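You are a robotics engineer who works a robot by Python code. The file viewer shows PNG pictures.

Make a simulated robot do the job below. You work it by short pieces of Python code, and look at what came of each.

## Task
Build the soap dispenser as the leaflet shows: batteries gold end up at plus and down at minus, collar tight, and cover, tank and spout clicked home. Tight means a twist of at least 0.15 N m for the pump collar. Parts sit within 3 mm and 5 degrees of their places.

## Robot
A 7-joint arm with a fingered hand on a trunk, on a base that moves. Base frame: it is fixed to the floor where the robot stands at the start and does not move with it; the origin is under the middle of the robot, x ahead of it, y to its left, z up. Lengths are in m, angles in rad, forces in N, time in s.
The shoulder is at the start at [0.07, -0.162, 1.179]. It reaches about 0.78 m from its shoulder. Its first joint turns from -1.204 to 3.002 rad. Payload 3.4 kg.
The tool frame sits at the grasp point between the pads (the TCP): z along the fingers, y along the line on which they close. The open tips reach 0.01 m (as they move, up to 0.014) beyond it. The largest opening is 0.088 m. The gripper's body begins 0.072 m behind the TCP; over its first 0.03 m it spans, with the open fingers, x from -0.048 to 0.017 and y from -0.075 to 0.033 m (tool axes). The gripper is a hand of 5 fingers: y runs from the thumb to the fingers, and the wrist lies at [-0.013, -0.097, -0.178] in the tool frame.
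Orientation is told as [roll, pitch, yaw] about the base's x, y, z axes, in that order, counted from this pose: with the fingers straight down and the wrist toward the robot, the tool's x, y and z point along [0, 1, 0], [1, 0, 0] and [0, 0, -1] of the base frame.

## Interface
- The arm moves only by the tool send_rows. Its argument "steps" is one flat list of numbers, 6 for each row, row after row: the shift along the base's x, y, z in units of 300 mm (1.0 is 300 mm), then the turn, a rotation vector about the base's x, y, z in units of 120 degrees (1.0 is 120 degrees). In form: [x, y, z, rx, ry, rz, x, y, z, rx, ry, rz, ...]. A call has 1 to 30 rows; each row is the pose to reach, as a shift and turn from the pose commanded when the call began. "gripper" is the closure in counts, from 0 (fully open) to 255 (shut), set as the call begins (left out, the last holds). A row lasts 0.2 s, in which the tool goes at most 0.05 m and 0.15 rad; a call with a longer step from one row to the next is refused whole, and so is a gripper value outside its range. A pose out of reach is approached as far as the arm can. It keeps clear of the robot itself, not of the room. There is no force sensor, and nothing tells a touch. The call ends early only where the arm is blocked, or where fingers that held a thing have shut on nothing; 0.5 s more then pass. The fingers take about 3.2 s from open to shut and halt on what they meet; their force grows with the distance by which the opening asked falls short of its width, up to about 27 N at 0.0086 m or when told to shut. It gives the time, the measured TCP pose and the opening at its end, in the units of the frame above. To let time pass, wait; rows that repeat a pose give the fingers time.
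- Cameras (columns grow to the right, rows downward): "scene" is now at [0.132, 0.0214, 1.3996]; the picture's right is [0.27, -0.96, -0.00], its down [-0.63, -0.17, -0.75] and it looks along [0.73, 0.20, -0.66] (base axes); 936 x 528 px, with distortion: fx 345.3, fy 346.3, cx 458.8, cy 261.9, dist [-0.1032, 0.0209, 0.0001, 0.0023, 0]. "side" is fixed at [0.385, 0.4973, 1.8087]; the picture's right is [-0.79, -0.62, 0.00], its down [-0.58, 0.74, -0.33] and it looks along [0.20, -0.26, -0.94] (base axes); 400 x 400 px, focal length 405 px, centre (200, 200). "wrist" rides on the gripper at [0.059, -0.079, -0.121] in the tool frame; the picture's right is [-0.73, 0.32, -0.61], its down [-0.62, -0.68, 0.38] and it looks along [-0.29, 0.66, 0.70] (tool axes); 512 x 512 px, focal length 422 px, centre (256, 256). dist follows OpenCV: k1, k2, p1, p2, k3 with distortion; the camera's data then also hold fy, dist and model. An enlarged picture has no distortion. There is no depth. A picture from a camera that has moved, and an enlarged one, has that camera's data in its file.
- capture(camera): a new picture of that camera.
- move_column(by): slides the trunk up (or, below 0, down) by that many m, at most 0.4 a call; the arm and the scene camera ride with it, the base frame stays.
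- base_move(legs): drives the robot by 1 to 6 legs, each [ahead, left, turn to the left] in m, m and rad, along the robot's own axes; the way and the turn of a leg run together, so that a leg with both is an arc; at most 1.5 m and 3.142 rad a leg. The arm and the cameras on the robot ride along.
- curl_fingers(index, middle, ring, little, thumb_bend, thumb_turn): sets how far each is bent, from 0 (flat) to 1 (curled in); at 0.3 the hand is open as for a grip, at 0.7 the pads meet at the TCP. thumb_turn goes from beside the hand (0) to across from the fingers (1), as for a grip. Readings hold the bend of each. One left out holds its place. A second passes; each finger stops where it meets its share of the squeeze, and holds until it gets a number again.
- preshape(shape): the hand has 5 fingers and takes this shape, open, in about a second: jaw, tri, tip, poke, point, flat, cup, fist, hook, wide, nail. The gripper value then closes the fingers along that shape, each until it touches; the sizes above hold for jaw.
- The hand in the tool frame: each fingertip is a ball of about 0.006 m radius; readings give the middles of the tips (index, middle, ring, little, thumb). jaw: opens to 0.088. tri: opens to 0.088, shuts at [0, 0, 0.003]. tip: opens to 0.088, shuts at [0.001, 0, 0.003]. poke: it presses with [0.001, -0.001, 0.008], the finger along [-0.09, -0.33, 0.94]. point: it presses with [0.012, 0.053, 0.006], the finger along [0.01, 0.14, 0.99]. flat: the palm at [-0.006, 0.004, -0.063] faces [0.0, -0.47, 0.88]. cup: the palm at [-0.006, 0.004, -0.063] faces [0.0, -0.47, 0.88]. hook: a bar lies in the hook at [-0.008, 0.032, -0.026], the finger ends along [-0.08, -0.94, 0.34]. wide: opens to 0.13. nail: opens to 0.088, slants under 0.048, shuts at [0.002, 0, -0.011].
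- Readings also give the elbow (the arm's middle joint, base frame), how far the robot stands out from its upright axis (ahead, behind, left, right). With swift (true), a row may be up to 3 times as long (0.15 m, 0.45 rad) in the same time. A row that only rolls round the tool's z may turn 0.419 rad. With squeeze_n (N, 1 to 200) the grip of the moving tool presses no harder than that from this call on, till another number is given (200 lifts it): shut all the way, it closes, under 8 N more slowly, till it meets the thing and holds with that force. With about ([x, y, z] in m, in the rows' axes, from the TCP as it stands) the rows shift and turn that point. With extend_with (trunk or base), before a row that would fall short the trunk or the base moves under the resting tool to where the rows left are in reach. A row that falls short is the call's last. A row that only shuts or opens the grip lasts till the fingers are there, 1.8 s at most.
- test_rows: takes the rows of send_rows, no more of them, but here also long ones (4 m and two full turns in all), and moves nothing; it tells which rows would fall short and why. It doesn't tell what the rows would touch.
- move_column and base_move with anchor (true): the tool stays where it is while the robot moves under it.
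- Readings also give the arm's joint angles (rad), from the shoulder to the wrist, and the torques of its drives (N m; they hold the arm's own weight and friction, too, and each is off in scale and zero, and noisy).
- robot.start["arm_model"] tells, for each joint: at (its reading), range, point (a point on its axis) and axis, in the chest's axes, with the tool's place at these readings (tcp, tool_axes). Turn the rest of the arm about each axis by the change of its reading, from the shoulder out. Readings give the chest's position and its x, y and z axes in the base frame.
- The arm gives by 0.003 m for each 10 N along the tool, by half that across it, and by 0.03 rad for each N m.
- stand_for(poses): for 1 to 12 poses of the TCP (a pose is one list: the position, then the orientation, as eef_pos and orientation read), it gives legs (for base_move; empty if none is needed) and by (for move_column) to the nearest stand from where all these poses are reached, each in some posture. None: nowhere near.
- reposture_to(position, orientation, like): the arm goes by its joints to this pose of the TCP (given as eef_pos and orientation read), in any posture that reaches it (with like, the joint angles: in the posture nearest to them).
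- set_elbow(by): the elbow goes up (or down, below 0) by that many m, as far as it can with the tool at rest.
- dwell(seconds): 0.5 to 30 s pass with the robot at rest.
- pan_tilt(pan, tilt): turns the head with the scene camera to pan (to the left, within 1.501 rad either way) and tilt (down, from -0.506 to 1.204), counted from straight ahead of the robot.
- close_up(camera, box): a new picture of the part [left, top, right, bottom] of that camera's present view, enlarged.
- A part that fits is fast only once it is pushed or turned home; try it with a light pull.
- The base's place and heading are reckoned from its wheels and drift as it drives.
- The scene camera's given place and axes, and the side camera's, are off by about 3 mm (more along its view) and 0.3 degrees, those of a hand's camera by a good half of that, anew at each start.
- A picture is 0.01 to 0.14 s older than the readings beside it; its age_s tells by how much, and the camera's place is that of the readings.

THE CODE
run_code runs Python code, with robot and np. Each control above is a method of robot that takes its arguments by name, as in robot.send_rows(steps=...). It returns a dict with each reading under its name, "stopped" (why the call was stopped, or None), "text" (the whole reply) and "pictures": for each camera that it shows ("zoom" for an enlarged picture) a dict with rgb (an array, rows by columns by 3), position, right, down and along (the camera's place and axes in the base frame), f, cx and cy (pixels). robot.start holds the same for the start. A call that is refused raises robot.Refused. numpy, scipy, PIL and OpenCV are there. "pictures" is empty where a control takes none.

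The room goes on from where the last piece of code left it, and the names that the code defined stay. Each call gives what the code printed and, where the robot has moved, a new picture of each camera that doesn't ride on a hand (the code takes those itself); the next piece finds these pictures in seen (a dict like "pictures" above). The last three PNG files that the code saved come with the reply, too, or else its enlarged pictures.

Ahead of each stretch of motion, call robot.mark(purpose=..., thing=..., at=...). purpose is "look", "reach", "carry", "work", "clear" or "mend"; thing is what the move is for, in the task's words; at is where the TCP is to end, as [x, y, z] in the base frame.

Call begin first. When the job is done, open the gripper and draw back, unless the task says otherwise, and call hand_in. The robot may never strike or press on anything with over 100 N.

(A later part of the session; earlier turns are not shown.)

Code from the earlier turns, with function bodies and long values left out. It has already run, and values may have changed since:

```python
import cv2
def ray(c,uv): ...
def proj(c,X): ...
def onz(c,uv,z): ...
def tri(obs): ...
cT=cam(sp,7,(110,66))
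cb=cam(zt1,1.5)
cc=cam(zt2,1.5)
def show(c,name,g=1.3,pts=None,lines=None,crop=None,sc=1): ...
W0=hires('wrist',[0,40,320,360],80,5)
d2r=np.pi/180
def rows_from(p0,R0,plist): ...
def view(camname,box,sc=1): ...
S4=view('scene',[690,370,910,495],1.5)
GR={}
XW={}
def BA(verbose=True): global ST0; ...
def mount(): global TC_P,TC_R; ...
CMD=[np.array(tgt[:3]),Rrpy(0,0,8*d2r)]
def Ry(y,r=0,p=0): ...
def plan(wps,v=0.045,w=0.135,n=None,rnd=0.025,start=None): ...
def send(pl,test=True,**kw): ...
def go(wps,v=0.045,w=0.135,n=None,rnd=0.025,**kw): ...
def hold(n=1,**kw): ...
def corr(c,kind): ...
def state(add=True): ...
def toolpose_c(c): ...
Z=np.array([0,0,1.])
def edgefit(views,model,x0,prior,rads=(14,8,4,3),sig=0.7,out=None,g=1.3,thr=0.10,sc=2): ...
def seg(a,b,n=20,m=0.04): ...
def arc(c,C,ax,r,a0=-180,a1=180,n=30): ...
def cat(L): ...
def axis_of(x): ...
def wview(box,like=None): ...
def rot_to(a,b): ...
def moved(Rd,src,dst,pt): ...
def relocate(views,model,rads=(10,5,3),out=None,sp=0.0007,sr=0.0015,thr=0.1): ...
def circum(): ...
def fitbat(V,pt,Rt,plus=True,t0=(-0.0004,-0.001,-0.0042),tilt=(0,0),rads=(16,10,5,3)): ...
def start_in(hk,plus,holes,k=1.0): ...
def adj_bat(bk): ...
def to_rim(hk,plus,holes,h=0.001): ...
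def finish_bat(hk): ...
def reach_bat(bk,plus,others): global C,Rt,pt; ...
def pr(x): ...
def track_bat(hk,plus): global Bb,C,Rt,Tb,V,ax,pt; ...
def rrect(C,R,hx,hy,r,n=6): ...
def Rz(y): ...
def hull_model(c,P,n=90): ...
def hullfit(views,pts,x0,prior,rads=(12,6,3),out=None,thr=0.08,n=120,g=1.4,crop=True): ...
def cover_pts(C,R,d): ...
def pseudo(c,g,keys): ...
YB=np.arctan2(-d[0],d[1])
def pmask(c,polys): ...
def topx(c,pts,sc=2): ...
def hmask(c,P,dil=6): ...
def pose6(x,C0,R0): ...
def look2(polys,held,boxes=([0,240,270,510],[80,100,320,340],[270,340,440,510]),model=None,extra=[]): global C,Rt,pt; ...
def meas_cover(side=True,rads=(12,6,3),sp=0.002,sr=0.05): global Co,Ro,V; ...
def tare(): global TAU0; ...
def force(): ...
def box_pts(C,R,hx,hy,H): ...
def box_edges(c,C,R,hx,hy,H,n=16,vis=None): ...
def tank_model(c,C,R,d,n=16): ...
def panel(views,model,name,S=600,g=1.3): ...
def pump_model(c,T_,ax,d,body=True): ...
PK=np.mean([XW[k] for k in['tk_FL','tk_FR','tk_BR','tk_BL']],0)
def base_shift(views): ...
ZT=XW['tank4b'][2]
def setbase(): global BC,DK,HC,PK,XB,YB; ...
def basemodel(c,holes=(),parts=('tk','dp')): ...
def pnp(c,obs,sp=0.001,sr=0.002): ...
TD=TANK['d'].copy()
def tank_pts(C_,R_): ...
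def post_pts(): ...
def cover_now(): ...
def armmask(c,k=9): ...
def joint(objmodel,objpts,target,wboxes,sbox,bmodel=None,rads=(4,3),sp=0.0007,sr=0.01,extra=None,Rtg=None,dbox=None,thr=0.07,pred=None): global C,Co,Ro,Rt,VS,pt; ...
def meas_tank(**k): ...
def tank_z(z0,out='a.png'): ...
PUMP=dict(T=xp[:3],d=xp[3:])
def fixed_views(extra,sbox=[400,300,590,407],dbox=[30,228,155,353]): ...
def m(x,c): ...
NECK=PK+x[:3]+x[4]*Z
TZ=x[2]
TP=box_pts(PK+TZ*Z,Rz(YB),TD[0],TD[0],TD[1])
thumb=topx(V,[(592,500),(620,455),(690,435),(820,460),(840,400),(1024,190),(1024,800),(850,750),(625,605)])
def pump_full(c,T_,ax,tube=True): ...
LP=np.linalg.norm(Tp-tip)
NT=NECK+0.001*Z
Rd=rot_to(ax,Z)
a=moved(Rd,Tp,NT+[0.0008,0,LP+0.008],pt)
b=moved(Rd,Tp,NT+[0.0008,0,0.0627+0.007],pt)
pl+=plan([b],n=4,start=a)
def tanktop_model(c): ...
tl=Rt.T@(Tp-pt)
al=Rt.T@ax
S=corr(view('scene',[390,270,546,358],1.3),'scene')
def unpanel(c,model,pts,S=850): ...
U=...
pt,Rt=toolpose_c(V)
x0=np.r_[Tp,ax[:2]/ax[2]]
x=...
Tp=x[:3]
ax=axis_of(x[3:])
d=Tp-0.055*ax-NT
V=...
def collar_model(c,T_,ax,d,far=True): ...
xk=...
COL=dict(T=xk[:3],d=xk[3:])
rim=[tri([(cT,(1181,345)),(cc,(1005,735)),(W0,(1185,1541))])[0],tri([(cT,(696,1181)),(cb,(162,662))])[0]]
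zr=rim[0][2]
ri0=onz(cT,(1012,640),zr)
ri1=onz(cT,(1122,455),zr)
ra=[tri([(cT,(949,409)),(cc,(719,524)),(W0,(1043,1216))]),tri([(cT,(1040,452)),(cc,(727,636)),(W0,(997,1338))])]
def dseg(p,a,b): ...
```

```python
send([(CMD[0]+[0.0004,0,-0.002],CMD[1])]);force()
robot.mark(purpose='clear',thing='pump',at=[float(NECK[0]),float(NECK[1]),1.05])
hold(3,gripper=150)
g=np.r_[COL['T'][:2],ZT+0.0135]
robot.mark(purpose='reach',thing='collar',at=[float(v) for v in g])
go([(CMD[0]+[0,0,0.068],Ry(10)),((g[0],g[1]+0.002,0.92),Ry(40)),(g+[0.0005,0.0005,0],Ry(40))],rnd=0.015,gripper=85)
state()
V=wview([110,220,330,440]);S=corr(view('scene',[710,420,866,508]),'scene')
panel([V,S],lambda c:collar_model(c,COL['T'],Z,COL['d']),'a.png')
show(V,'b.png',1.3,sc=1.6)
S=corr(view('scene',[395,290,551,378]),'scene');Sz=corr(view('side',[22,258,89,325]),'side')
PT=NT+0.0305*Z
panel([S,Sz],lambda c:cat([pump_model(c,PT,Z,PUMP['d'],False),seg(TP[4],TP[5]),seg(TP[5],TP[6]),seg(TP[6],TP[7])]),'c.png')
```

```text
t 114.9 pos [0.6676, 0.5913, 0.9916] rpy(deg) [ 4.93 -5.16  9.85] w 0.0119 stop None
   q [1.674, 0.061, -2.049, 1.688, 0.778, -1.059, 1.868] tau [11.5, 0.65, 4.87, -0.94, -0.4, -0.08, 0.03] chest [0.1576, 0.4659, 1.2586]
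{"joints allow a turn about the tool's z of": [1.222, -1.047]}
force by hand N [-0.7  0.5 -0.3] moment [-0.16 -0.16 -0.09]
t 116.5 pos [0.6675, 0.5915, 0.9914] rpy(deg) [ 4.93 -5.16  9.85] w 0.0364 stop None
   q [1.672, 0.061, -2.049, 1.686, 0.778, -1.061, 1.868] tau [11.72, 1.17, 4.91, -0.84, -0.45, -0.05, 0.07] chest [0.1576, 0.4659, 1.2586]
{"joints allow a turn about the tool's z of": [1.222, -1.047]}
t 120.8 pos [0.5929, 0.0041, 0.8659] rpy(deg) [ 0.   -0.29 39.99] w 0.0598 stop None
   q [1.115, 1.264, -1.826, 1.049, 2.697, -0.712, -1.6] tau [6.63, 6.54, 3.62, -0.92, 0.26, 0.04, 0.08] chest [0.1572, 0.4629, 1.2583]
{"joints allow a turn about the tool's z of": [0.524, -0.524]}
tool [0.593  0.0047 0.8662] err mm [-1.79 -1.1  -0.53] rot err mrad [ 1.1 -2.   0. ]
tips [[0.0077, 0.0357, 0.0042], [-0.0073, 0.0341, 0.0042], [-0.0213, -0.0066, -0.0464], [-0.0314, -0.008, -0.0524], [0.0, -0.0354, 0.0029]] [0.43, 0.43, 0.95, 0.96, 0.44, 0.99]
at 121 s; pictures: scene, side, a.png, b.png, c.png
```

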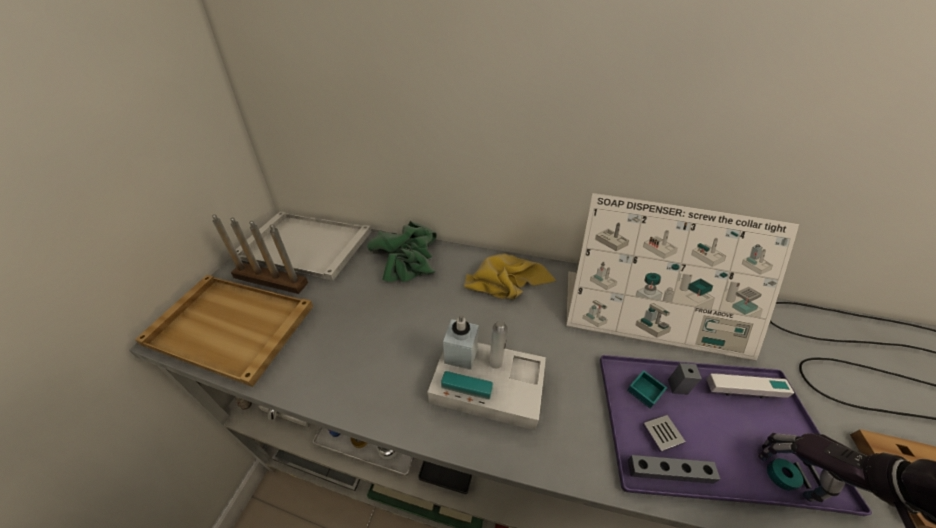

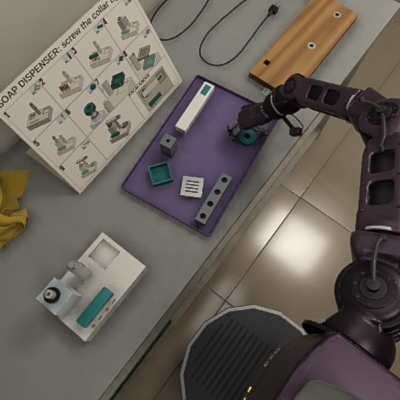

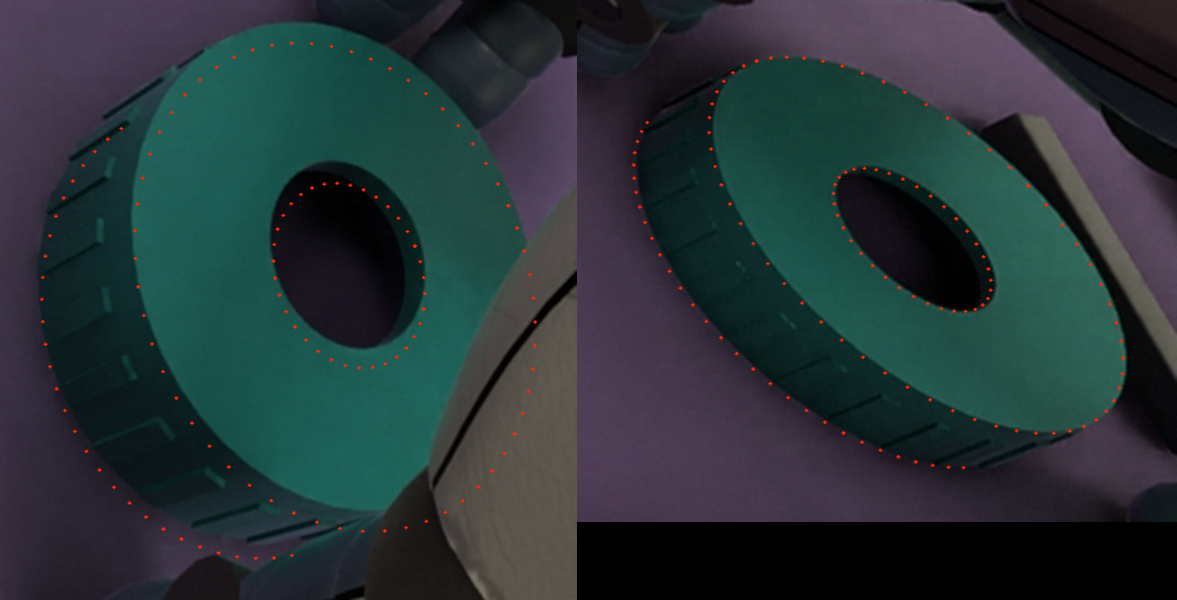

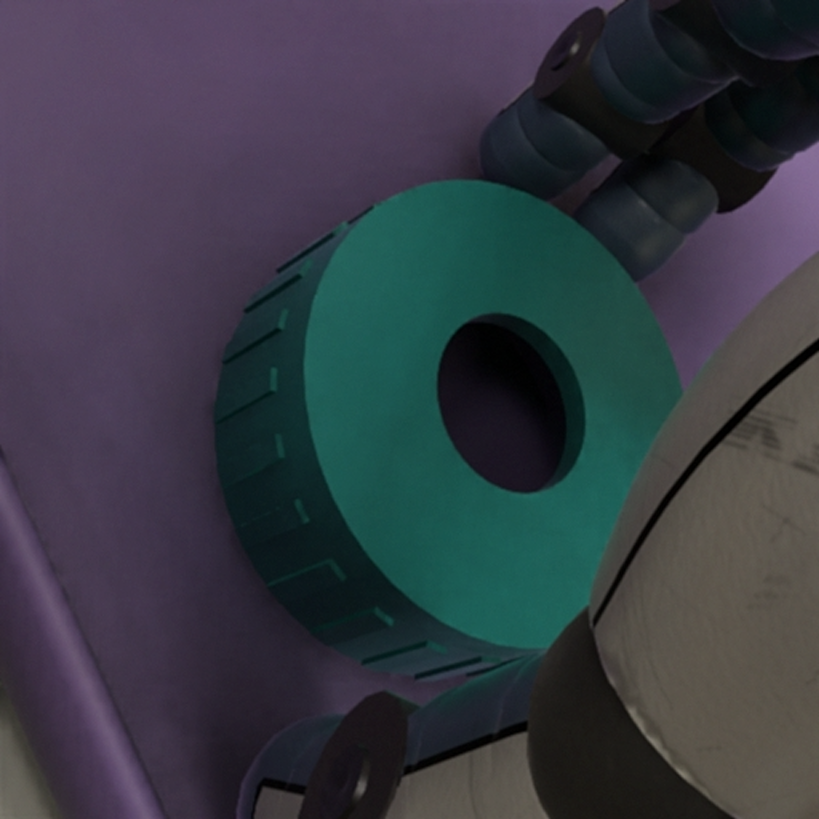

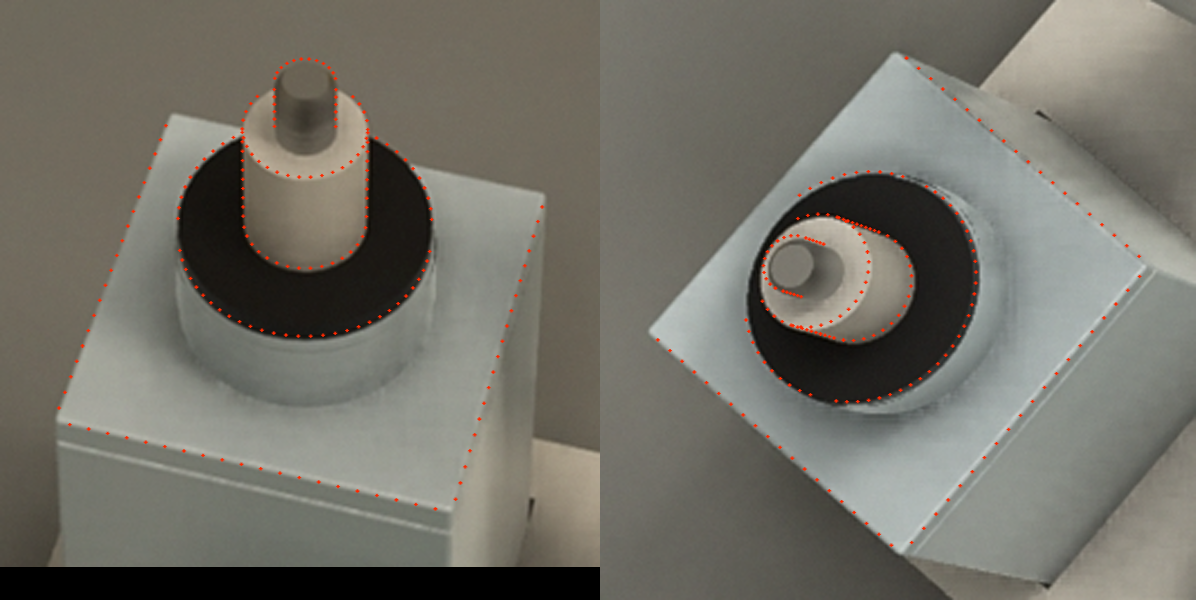

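```python
pnp(V,[(COL['T'],(511/1.6,403/1.6))],sp=0.002,sr=0.001)
V['mask']=pmask(V,[topx(V,[(235,819),(260,730),(390,683),(530,650),(585,600),(600,500),(680,385),(819,250),(819,819)],1.6)])
relocate([V],lambda c:collar_model(c,COL['T'],Z,COL['d']),rads=(6,4,3),sp=0.001);pt,Rt=toolpose_c(V);print('collar top in tool',Rt.T@(COL['T']-pt),(pt-CMD[0])*1e3)
for Y0 in(100,115,130):
    wp=[(CMD[0]+[0,0,0.06],CMD[1]),((0.62,0.45,1.05),Ry(Y0*0.8)),((NT[0],NT[1],1.05),Ry(Y0)),((NT[0],NT[1],0.982),Ry(Y0))]+[((NT[0],NT[1],0.98),Ry(y)) for y in range(90,-60,-10)]
    print(Y0,robot.test_rows(steps=rows_from(*CMD,wp))['text'].split('\n')[0])
```

```text
pnp [-0.12 -1.72 -0.22 -0.05  0.01 -0.04] res 0.031349054421127676
edges 106 med px 0.23 inl 0.97 x*1e3 [ 0.62 -0.01 -1.12  0.06  0.18 -0.01] sd [0.18 0.22 0.23 1.42 1.34 1.48]
collar top in tool [ 0.0013  0.0021 -0.0047] [-1.3153 -2.8316 -1.8921]
100 every row is in reach
115 every row is in reach
130 every row is in reach
at 121 s; pictures: scene, side
```

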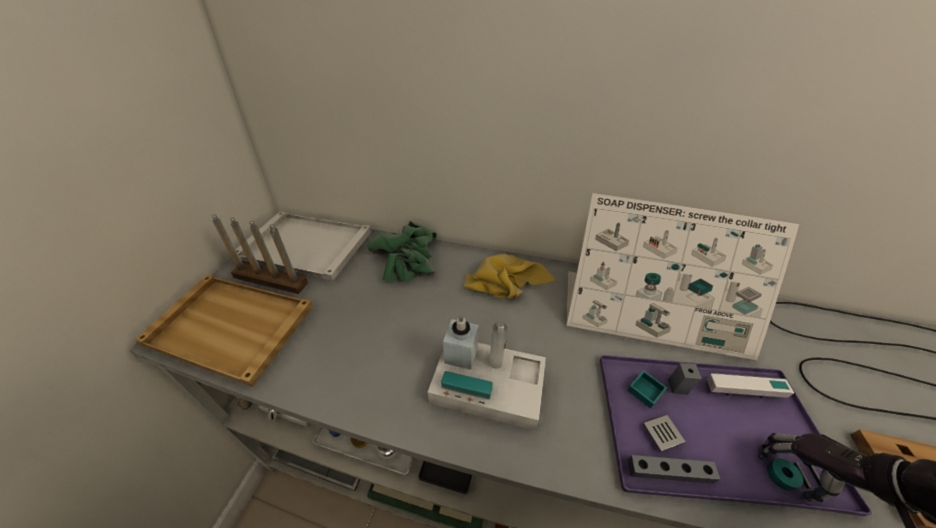

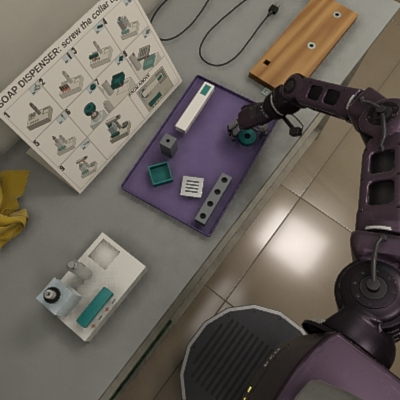

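```python
Sx=corr(view('scene',[740,425,896,513],1.5),'scene')
ct=dict(V,P=Rt.T@(V['P']-pt),R=V['R']@Rt)
for nm,uv,xx in [('IP disc',(350,778),0.0085)]:
    d=ray(ct,np.array(uv)/1.6);print(nm,ct['P']+d*(xx-ct['P'][0])/d[0])
Vx=wview([150,300,360,510],V)
L=[np.array([[0,y,z] for z in(0.01,-0.022)])@Rt.T+pt for y in(-0.0575,)]+[np.array([[0,-0.0625,z] for z in(-0.022,-0.033)])@Rt.T+pt]
show(Sx,'a.png',1.8,lines=L);Sd=corr(view('side',[215,85,305,175],2),'side');show(Sd,'b.png',1.8,lines=L)
send([(CMD[0]+Rt@np.array([0.001,0.0018,0.0]),CMD[1])]*7,gripper=255,squeeze_n=16)
state()
V=wview([110,220,330,440]);show(V,'c.png',1.4,sc=1.6,pts=collar_model(V,COL['T'],Z,COL['d'])[0])
```

```text
IP disc [ 0.0085 -0.0408 -0.019 ]
t 123.5 pos [0.5963, 0.0062, 0.8653] rpy(deg) [ 0.   -0.17 39.99] w 0.0366 stop None
   q [1.122, 1.262, -1.829, 1.061, 2.684, -0.703, -1.587] tau [6.61, 5.8, 3.89, -1.03, 0.32, -0.02, 0.06] chest [0.1573, 0.463, 1.2583]
{"joints allow a turn about the tool's z of": [0.349, -0.524]}
tool [0.5956 0.0072 0.8661] err mm [ 0.15 -0.5  -0.67] rot err mrad [ 1.2 -2.7 -0.8]
tips [[0.0081, 0.0238, 0.0022], [-0.0067, 0.0242, 0.0026], [-0.0212, -0.0067, -0.0515], [-0.0293, -0.0069, -0.0573], [-0.0007, -0.027, 0.0024]] [0.53, 0.54, 1.0, 1.0, 0.54, 1.0]
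at 124 s; pictures: scene, side, a.png, b.png, c.png
```

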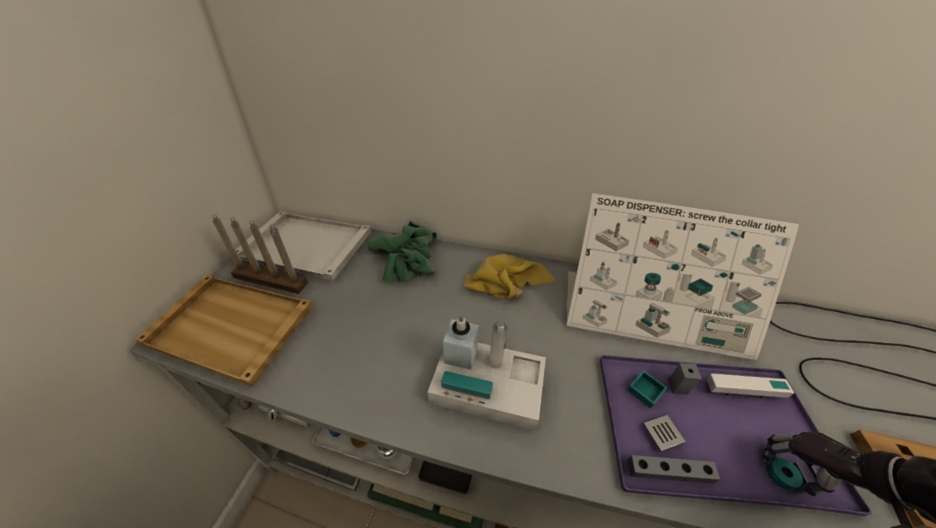

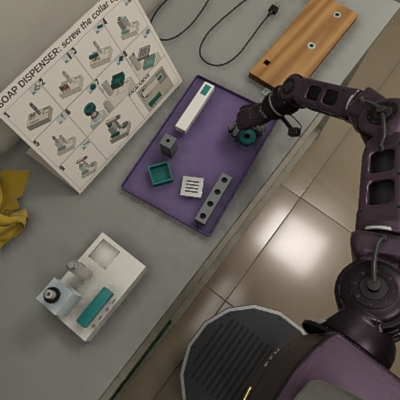

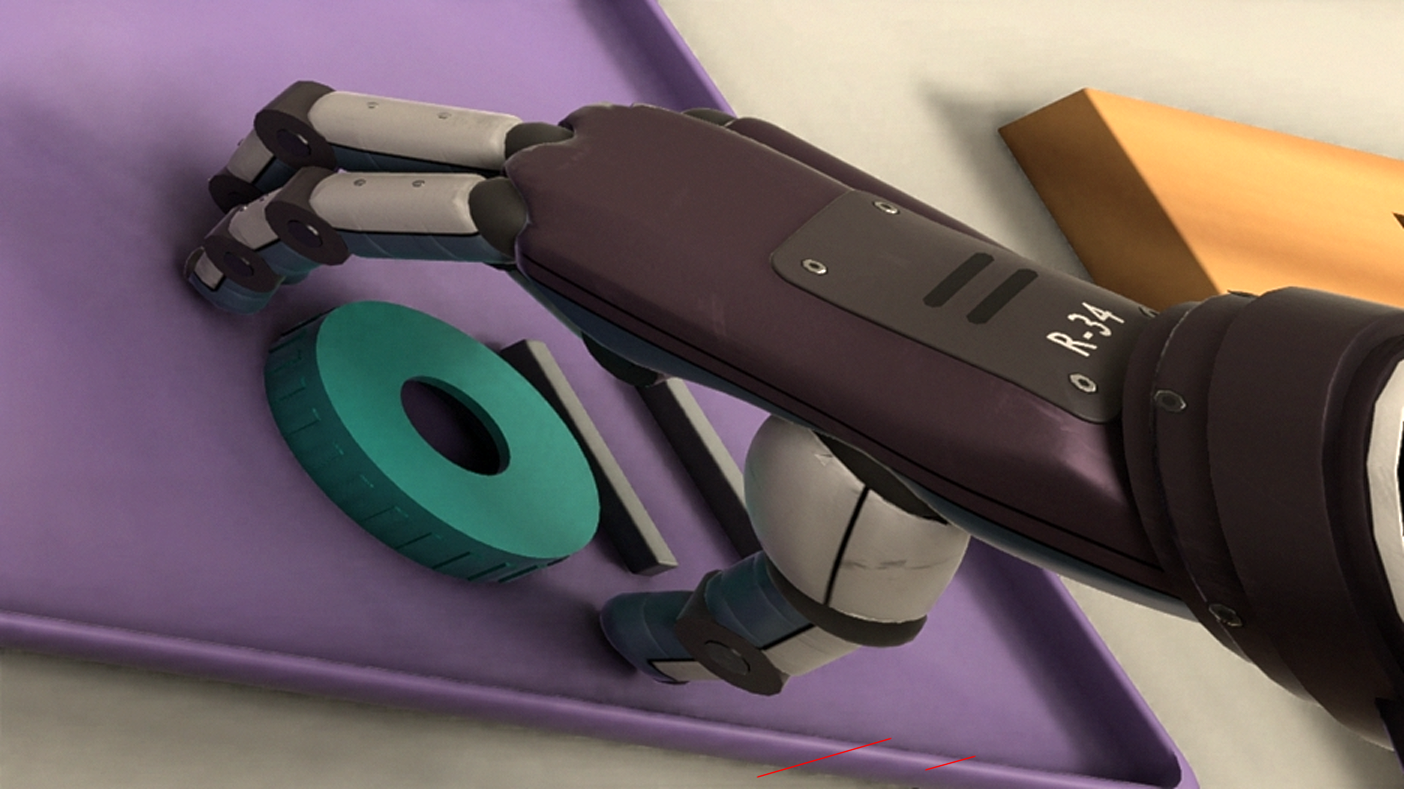

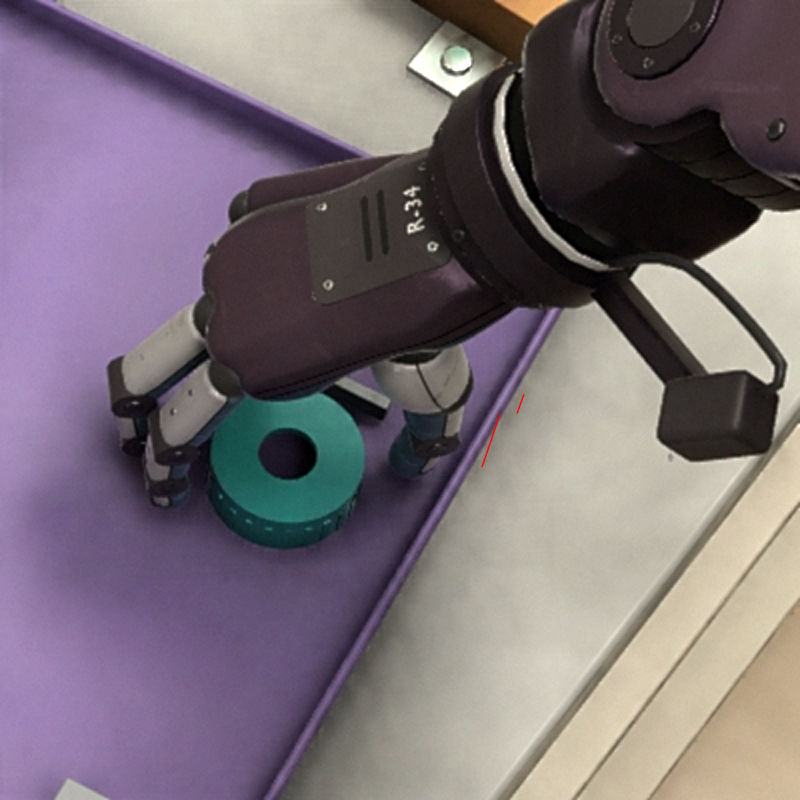

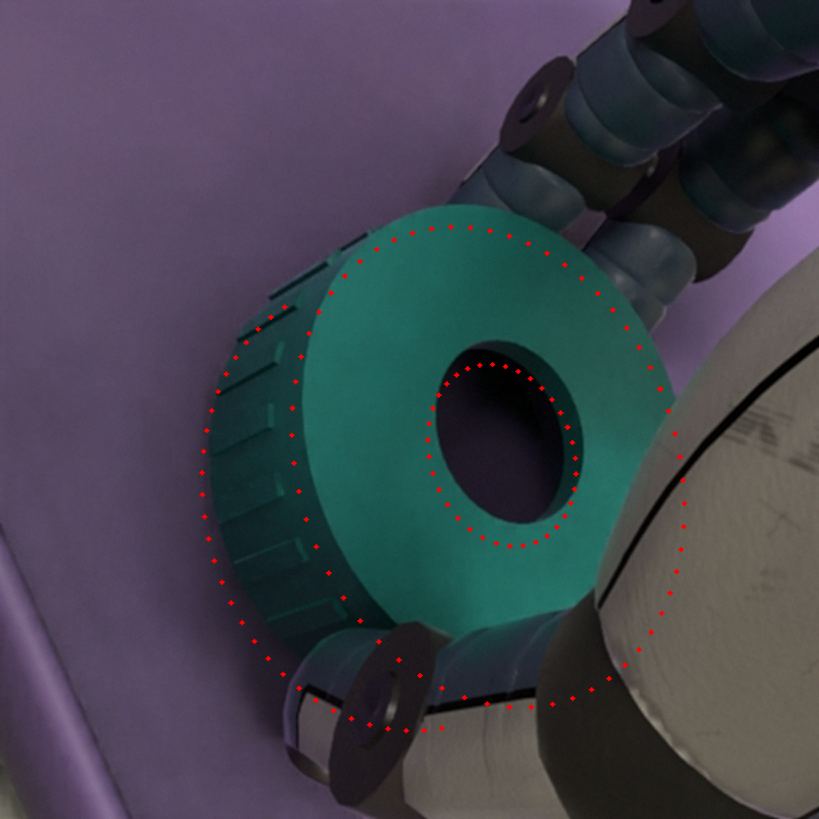

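```python
robot.mark(purpose='carry',thing='collar onto the tank neck',at=[float(NT[0]),float(NT[1]),0.982])
Y0=120
go([(CMD[0]+[0,0,0.06],CMD[1]),((0.62,0.45,1.05),Ry(Y0*0.8)),((NT[0],NT[1],1.05),Ry(Y0)),((NT[0],NT[1],1.025),Ry(Y0))],rnd=0.02);state()
V=wview([60,200,360,500]);S=corr(view('scene',[390,270,546,358],1.3),'scene');Sz=corr(view('side',[22,258,89,325]),'side')
pt,Rt=toolpose_c(V);tl=np.array([0,-0.0005,-0.0047]);al=np.array([0,0,-1.]);Tc=pt+Rt@tl;ax=Rt@al
show(V,'a.png',1.4,sc=2,pts=np.vstack([TP[4:],XB['post'],PT]))
panel([S,Sz],lambda c:cat([collar_model(c,Tc,ax,COL['d']),tanktop_model(c)]),'b.png',S=800)
```

```text
t 128.4 pos [0.6724, 0.592, 1.0262] rpy(deg) [ -0.17  -0.11 119.86] w 0.0368 stop None
   q [1.468, -0.021, -1.592, 0.806, 2.142, -1.312, -1.37] tau [12.8, 0.73, 4.2, -0.1, 0.43, 0.12, 0.01] chest [0.1575, 0.4648, 1.261]
{"joints allow a turn about the tool's z of": [0.873, -0.175]}
tool [0.6716 0.5926 1.0269] err mm [ 1.82 -1.6   1.93] rot err mrad [ 3.  -3.  -1.3]
tips [[0.0081, 0.0238, 0.0022], [-0.0072, 0.0234, 0.0033], [-0.0219, -0.0036, -0.0552], [-0.0313, -0.0039, -0.0591], [0.0, -0.0273, 0.003]] [0.54, 0.55, 1.0, 1.0, 0.55, 1.0]
at 128 s; pictures: scene, side, a.png, b.png
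```

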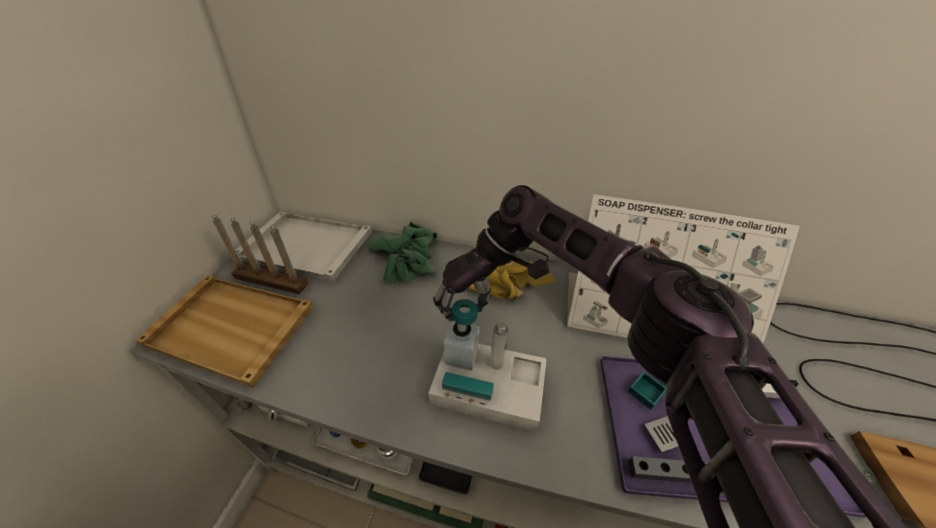

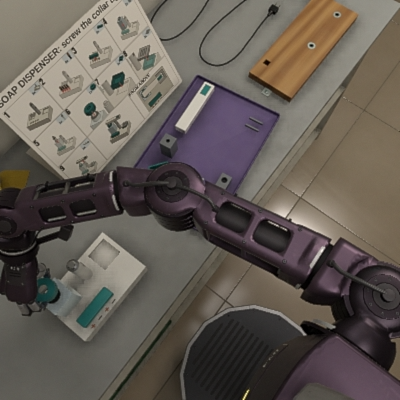

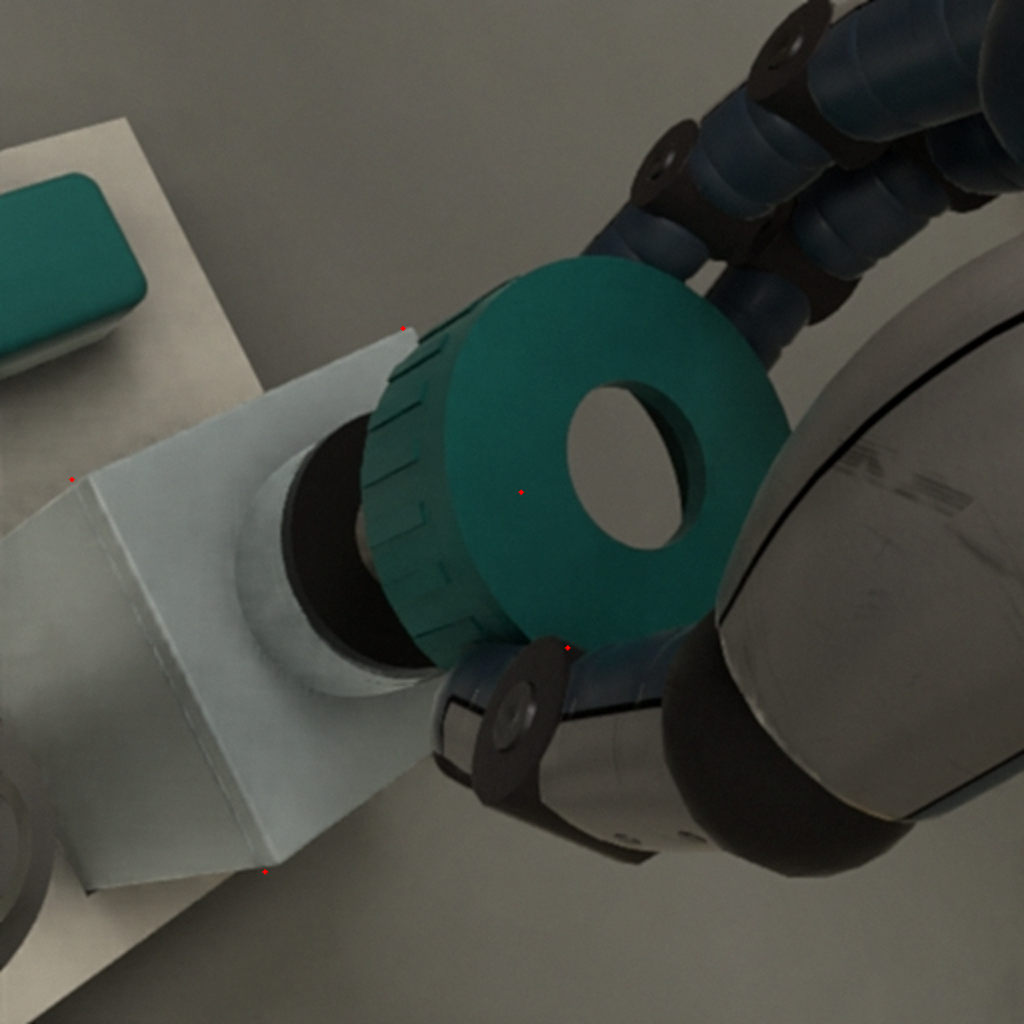

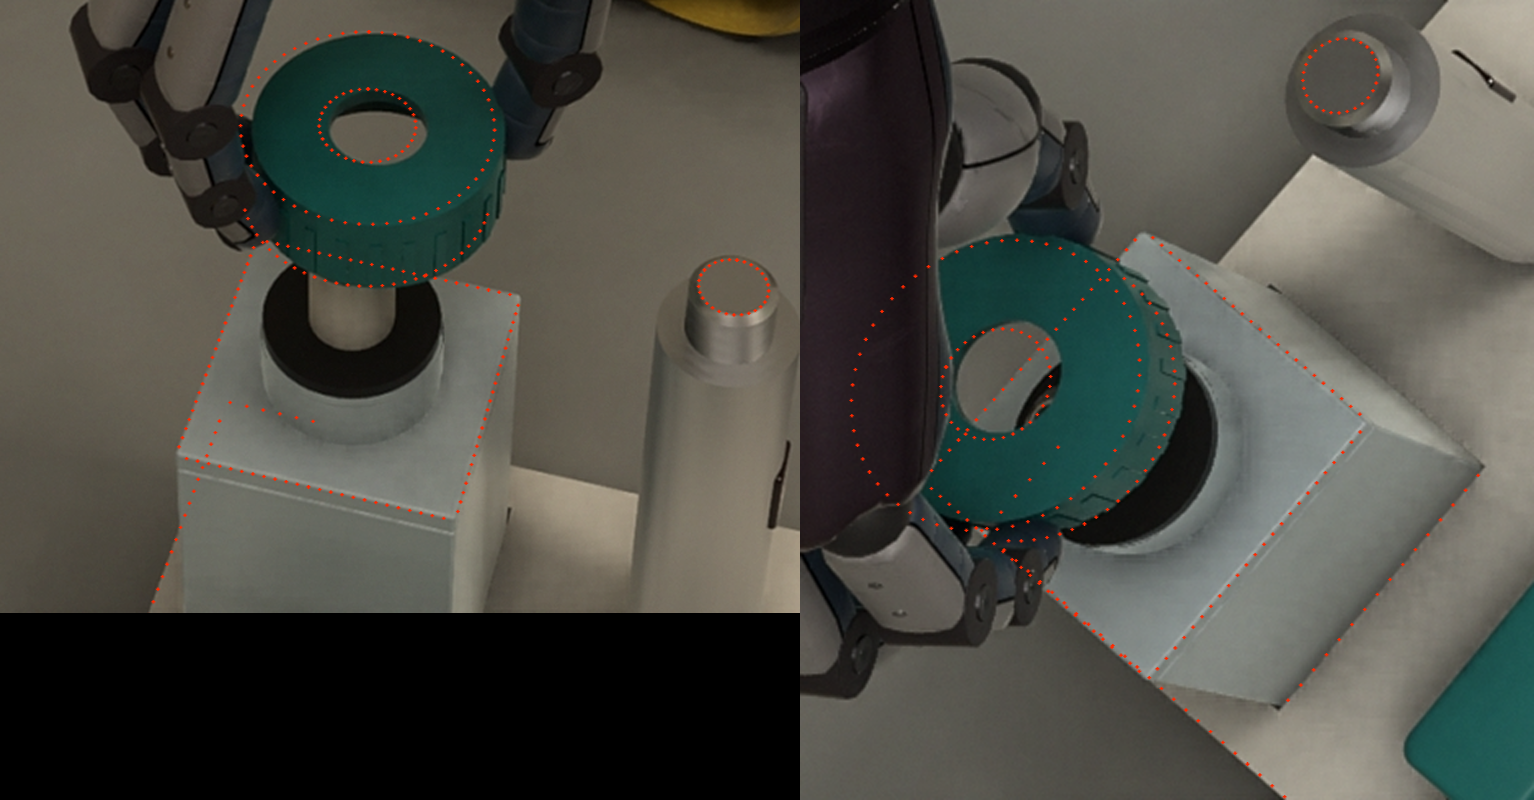

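```python
pnp(V,[(XB['base_FL'],(126/2,117/2)),(TP[5],(413/2,325/2)),(TP[6],(83/2,473/2)),(TP[7],(277/2,866/2)),(XB['tk_BR'],(86/2,896/2))])
pseudo(V,'w9',['tk_FL','tk_FR','tk_BL','tk_BR','base_BL','base_FL','post','h1']);v9=GR['w9']['views'][0]
old=dict(XW);BA();print(mount());sh=XW['tk_BL']-old['tk_BL'];print('shift',sh*1e3,(XW['gr1']-old['gr1'])*1e3)
setbase();NECK=NECK+sh;NT=NT+sh;PT=PT+sh;ZT=XW['tank4b'][2];TP=box_pts(PK+TZ*Z,Rz(YB),TD[0],TD[0],TD[1])
V['P'],V['R']=v9['P'],v9['R'];corr(S,'scene');corr(Sz,'side');pt,Rt=toolpose_c(V);print(pt,(pt-CMD[0])*1e3)
thumb=topx(V,[(428,760),(440,680),(470,640),(560,630),(690,622),(720,560),(790,425),(1024,220),(1024,800),(830,885),(640,870)])
def teal_mask(c,k=9):
    im=cv2.GaussianBlur(c['img'],(0,0),1).astype(int);teal=((im[:,:,1]-im[:,:,0]>14)&(im[:,:,1]>im[:,:,0]*1.5)).astype(np.uint8)
    return ~(cv2.dilate(teal,np.ones((2*k+1,2*k+1),np.uint8))>0)
def fit_collar(V,S,Sz,T0,a0,rads=(8,4,3),bottom=True):
    V['mask']=pmask(V,[thumb]);vs=[V]
    for v in(S,Sz):
        if v is not None: v['mask']=teal_mask(v);vs.append(v)
    x0=np.r_[T0,a0[:2]/a0[2]]
    x=edgefit(vs,lambda x,c:collar_model(c,x[:3],axis_of(x[3:]),COL['d']),x0,lambda x:(x-x0)/[.003,.003,.003,.1,.1],rads=rads,thr=0.06)
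    panel(vs,lambda c:collar_model(c,x[:3],axis_of(x[3:]),COL['d']),'a.png',S=520,g=1.6)
    print('collar top - neck top mm',np.round((x[:3]-NT)*1e3,2),'tilt deg',np.round(x[3:]/d2r,2));return x[:3],axis_of(x[3:])
Tc,ax=fit_collar(V,S,Sz,pt+Rt@np.array([0,-0.0005,-0.0047]),Z);print('in tool',Rt.T@(Tc-pt),Rt.T@ax)
```

```text
pnp [ 0.15 -1.11 -0.54 -1.23  0.39  1.62] res 0.5680127789509015
rms mm 0.3094381781742012 worst [('rackFRb', 'side', 1.59), ('tank4b', 'side', 1.47), ('tank4b', 's1', 1.08), ('stand_FR', 'side', 0.98), ('rackFR', 's0', 0.96)]
scene [-3.47  2.12  0.91  5.27 -3.28 -2.53] +- [0.62 1.4  1.29 1.01 0.94 0.84]
wrist [ 0.43 -0.76  1.11  0.27 -2.34  0.03] +- [1.08 0.75 1.24 1.05 1.08 1.07]
side [ 2.77  0.65 -0.41  2.26 -2.31 -1.58] +- [1.5  1.35 1.8  1.26 1.42 1.25]
st0 [-0.0078 -0.0111 -0.0039]
   side [ 0.  0. -0.  0. -0. -0.]
   s0 [0.02 0.05 0.2  0.05 0.11 0.12]
   w0 [ 0.69 -0.32 -0.97  0.4  -1.37  0.02]
   s1 [-0.19 -0.08 -0.25  0.2   0.07  0.1 ]
   w1 [-0.23  0.24 -0.41 -1.04 -1.19 -0.71]
   w2 [ 0.36 -0.24  0.85  0.4   1.58 -0.25]
   s2 [ 0.11  0.07  0.05 -0.18 -0.22 -0.25]
   w3 [ 0.31 -1.13  0.07  0.29 -0.55  0.38]
   w5 [ 0.02 -0.03 -0.18 -0.23 -0.07 -0.27]
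   w6 [-0.37  0.07 -0.33 -0.29 -0.38  0.48]
   w7 [ 0.63 -0.23  0.36  0.02  1.03 -0.35]
   w8 [-0.99  1.36  0.62  0.5   1.29  1.32]
   w9 [-0.37  0.2   0.05  0.07 -1.38 -0.61]
pt sd [0.7569 0.6907 1.8222]
(array([ 0.0584, -0.0791, -0.1203]), array([0.0007, 0.0008, 0.0009]))
shift [-0.2302  0.5015  0.1054] [-0.2479  0.3948  0.0693]
PK [0.6695 0.5946 0.8914] DK [0.6704 0.4666 0.8914] post [0.6704 0.5247 1.011 ] yaw 0.3548168996021502
[0.6715 0.5922 1.0265] [ 1.7217 -2.0223  1.4715]
edges 299 med px 0.5 inl 0.83 x*1e3 [ 671.33  590.58 1032.04    3.35   -5.16] sd [0.05 0.05 0.08 3.74 3.79]
collar top - neck top mm [ 1.79 -4.13 54.73] tilt deg [ 0.19 -0.3 ]
in tool [ 0.0009 -0.0013 -0.0056] [-0.0036 -0.006  -1.    ]
at 128 s; pictures: a.png
```

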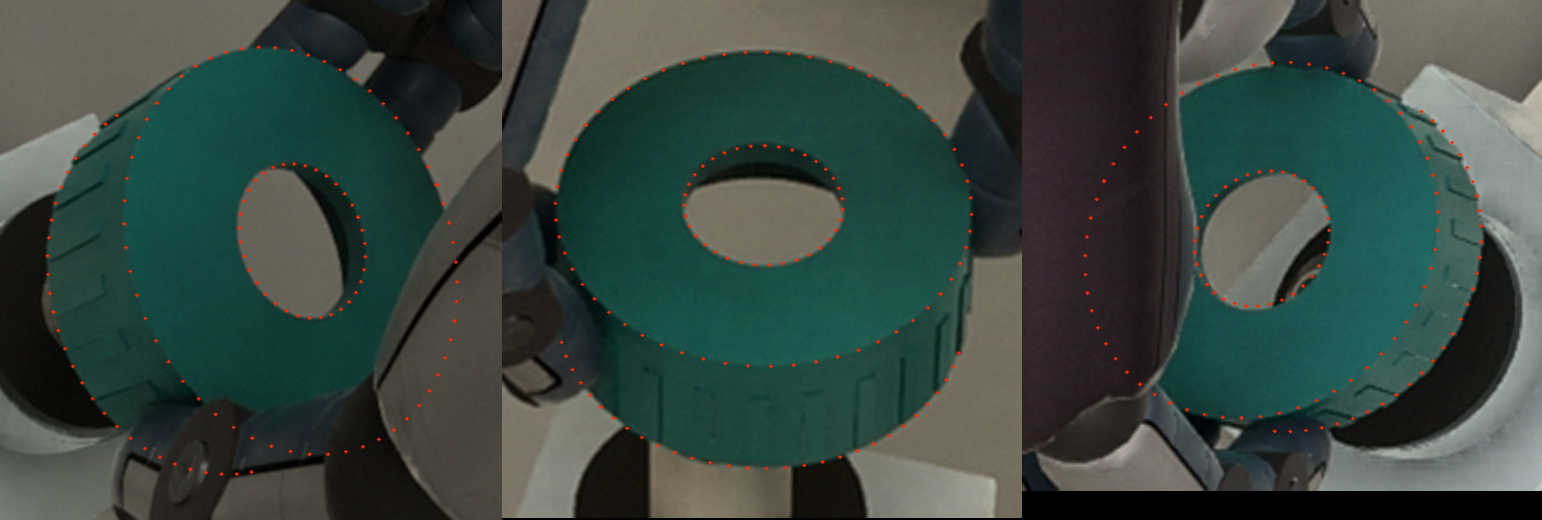

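```python
CL=[Rt.T@(Tc-pt),Rt.T@ax]
d=NT-Tc;d[2]=0;p=CMD[0].copy()
send([(p+d*a-[0,0,b],CMD[1]) for a,b in((0.5,0.003),(1,0.011),(1,0.021),(1,0.026))]);state();tare()
def track_collar(rads=(16,8,4,3),useS=True,useD=True):
    global Tc,ax,pt,Rt,V,S,Sz
    V=wview([110,220,330,440]);S=corr(view('scene',[390,275,546,363]),'scene');Sz=corr(view('side',[22,258,89,325]),'side')
    pt,Rt=toolpose_c(V)
    # pose in the hand from the wrist view, pose in the room from the fixed views
    V['mask']=pmask(V,[thumb]);T0=pt+Rt@CL[0];a0=Rt@CL[1];x0=np.r_[T0,a0[:2]/a0[2]]
    x=edgefit([V],lambda x,c:collar_model(c,x[:3],axis_of(x[3:]),COL['d']),x0,lambda x:(x-x0)/[.001,.001,.001,.02,.02],rads=(10,5,3),thr=0.06)
    Tw=x[:3];aw=axis_of(x[3:]);print('in tool',Rt.T@(Tw-pt),'tilt by wrist',np.round(x[3:]/d2r,2),'top by wrist',np.round((Tw-NT)*1e3,1))
    vs=[v for v,u in((S,useS),(Sz,useD)) if u]
    for v in vs: v['mask']=teal_mask(v,14)
    x0=x.copy()
    if vs: x=edgefit(vs,lambda x,c:collar_model(c,x[:3],axis_of(x[3:]),COL['d']),x0,lambda x:(x-x0)/[.002,.002,.002,.01,.01],rads=rads,thr=0.06)
    Tc=x[:3];ax=axis_of(x[3:]);CL[0]=Rt.T@(Tw-pt);CL[1]=Rt.T@aw
    panel([V,S,Sz],lambda c:collar_model(c,*((Tw,aw) if c is V else (Tc,ax)),COL['d']),'a.png',S=520,g=1.6)
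    pt=Tc-Rt@CL[0];print('collar top - neck top mm',np.round((Tc-NT)*1e3,2),'tilt deg',np.round(x[3:]/d2r,2),'err',np.round((pt-CMD[0])*1e3,2))
track_collar()
```

```text
t 129.7 pos [0.6669, 0.5988, 0.9994] rpy(deg) [ -0.17  -0.11 119.86] w 0.0368 stop None
   q [1.415, -0.042, -1.595, 0.784, 2.112, -1.281, -1.395] tau [12.9, -0.66, 4.26, -0.16, 0.44, 0.0, 0.01] chest [0.1574, 0.4648, 1.261]
{"joints allow a turn about the tool's z of": [0.873, -0.175]}
tool [0.6669 0.5975 0.9987] err mm [-1.13 -0.87 -0.27] rot err mrad [ 2.1 -2.3 -2.7]
tips [[0.0081, 0.0238, 0.0022], [-0.0072, 0.0234, 0.0033], [-0.0219, -0.0036, -0.0552], [-0.0313, -0.0039, -0.0591], [0.0, -0.0273, 0.003]] [0.54, 0.55, 1.0, 1.0, 0.55, 1.0]
edges 91 med px 0.36 inl 0.85 x*1e3 [ 666.67  595.96 1004.15    0.92   -3.31] sd [0.05 0.16 0.23 5.87 4.  ]
in tool [ 0.0009 -0.0012 -0.0054] tilt by wrist [ 0.05 -0.19] top by wrist [-2.9  1.2 26.8]
edges 209 med px 0.46 inl 0.82 x*1e3 [ 667.09  595.93 1004.93    2.69   -7.65] sd [0.15 0.07 0.24 4.71 6.04]
collar top - neck top mm [-2.45  1.22 27.62] tilt deg [ 0.15 -0.44] err [-0.7  -0.9   0.52]
at 130 s; pictures: scene, side, a.png
```

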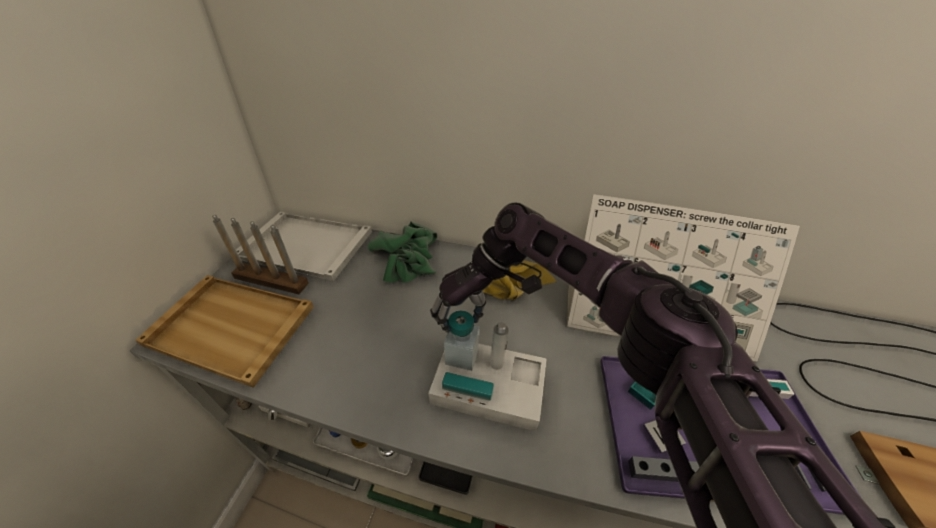

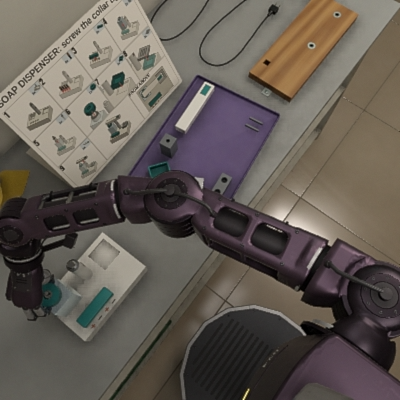

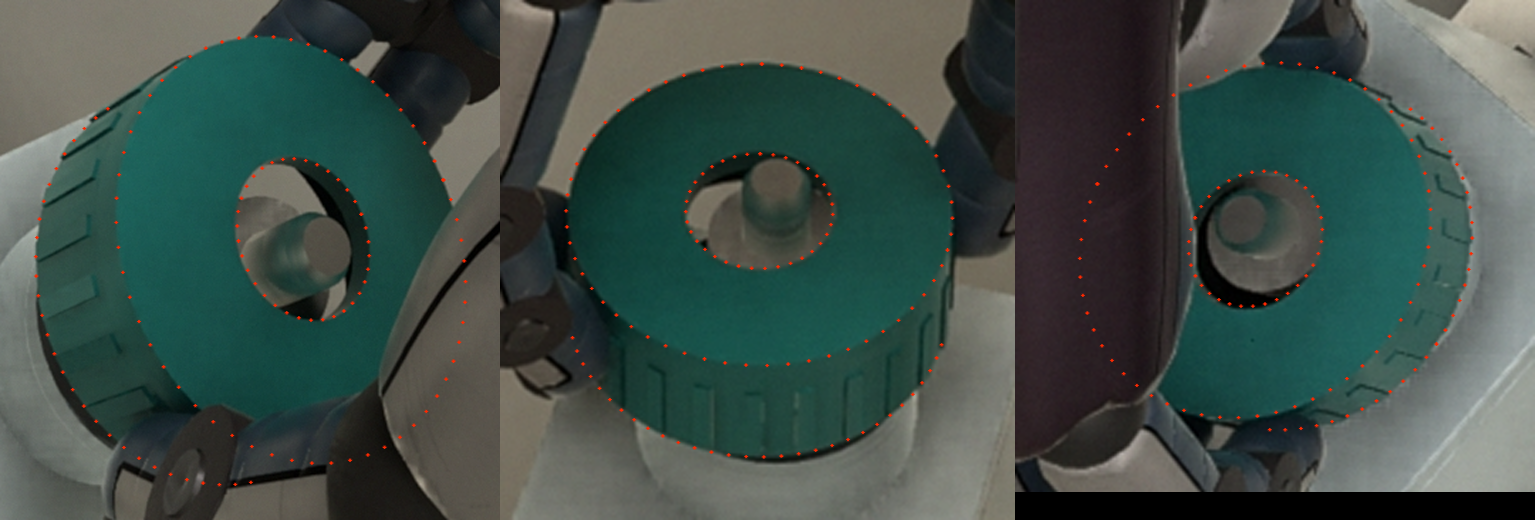

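```python
send([(CMD[0]+[0.0014,-0.0006,-0.0005],CMD[1]),(CMD[0]+[0.0022,-0.001,-0.0015],CMD[1])]);state()
track_collar()
def peg(c,x): return cat([arc(c,x[:3],Z,0.0031,n=30)])
for v in(S,Sz): v.pop('mask')
xq=edgefit([S,Sz],lambda x,c:peg(c,x),PT,lambda x:(x-PT)/[.001,.001,.0003],rads=(3,2),thr=0.03);print('peg-neck',(xq-NT)*1e3)
```

```text
t 130.5 pos [0.6712, 0.5959, 0.9978] rpy(deg) [ -0.17  -0.23 119.86] w 0.0368 stop None
   q [1.412, -0.049, -1.592, 0.759, 2.112, -1.29, -1.408] tau [12.9, -0.48, 4.08, 0.16, 0.45, 0.04, 0.0] chest [0.1575, 0.4648, 1.261]
{"joints allow a turn about the tool's z of": [0.873, -0.175]}
tool [0.6691 0.5964 0.9982] err mm [-1.1  -0.88  0.65] rot err mrad [ 3.5 -0.9 -0.6]
tips [[0.0081, 0.0238, 0.0022], [-0.0072, 0.0234, 0.0033], [-0.0219, -0.0036, -0.0552], [-0.0313, -0.0039, -0.0591], [0.0, -0.0273, 0.003]] [0.54, 0.55, 1.0, 1.0, 0.55, 1.0]
edges 89 med px 0.38 inl 0.81 x*1e3 [ 668.9   595.17 1003.24    3.67   -8.73] sd [0.05 0.17 0.24 6.13 4.02]
in tool [ 0.0008 -0.001  -0.0051] tilt by wrist [ 0.21 -0.5 ] top by wrist [-0.6  0.5 25.9]
edges 207 med px 0.37 inl 0.86 x*1e3 [ 669.34  594.82 1003.33    4.31   -8.4 ] sd [0.14 0.07 0.23 4.57 5.73]
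collar top - neck top mm [-0.21  0.11 26.02] tilt deg [ 0.25 -0.48] err [-0.66 -1.23  0.74]
edges 36 med px 0.49 inl 1.0 x*1e3 [ 669.38  594.89 1007.89] sd [0.19 0.13 0.27]
peg-neck [-0.1587  0.1783 30.5788]
at 131 s; pictures: scene, side, a.png
```

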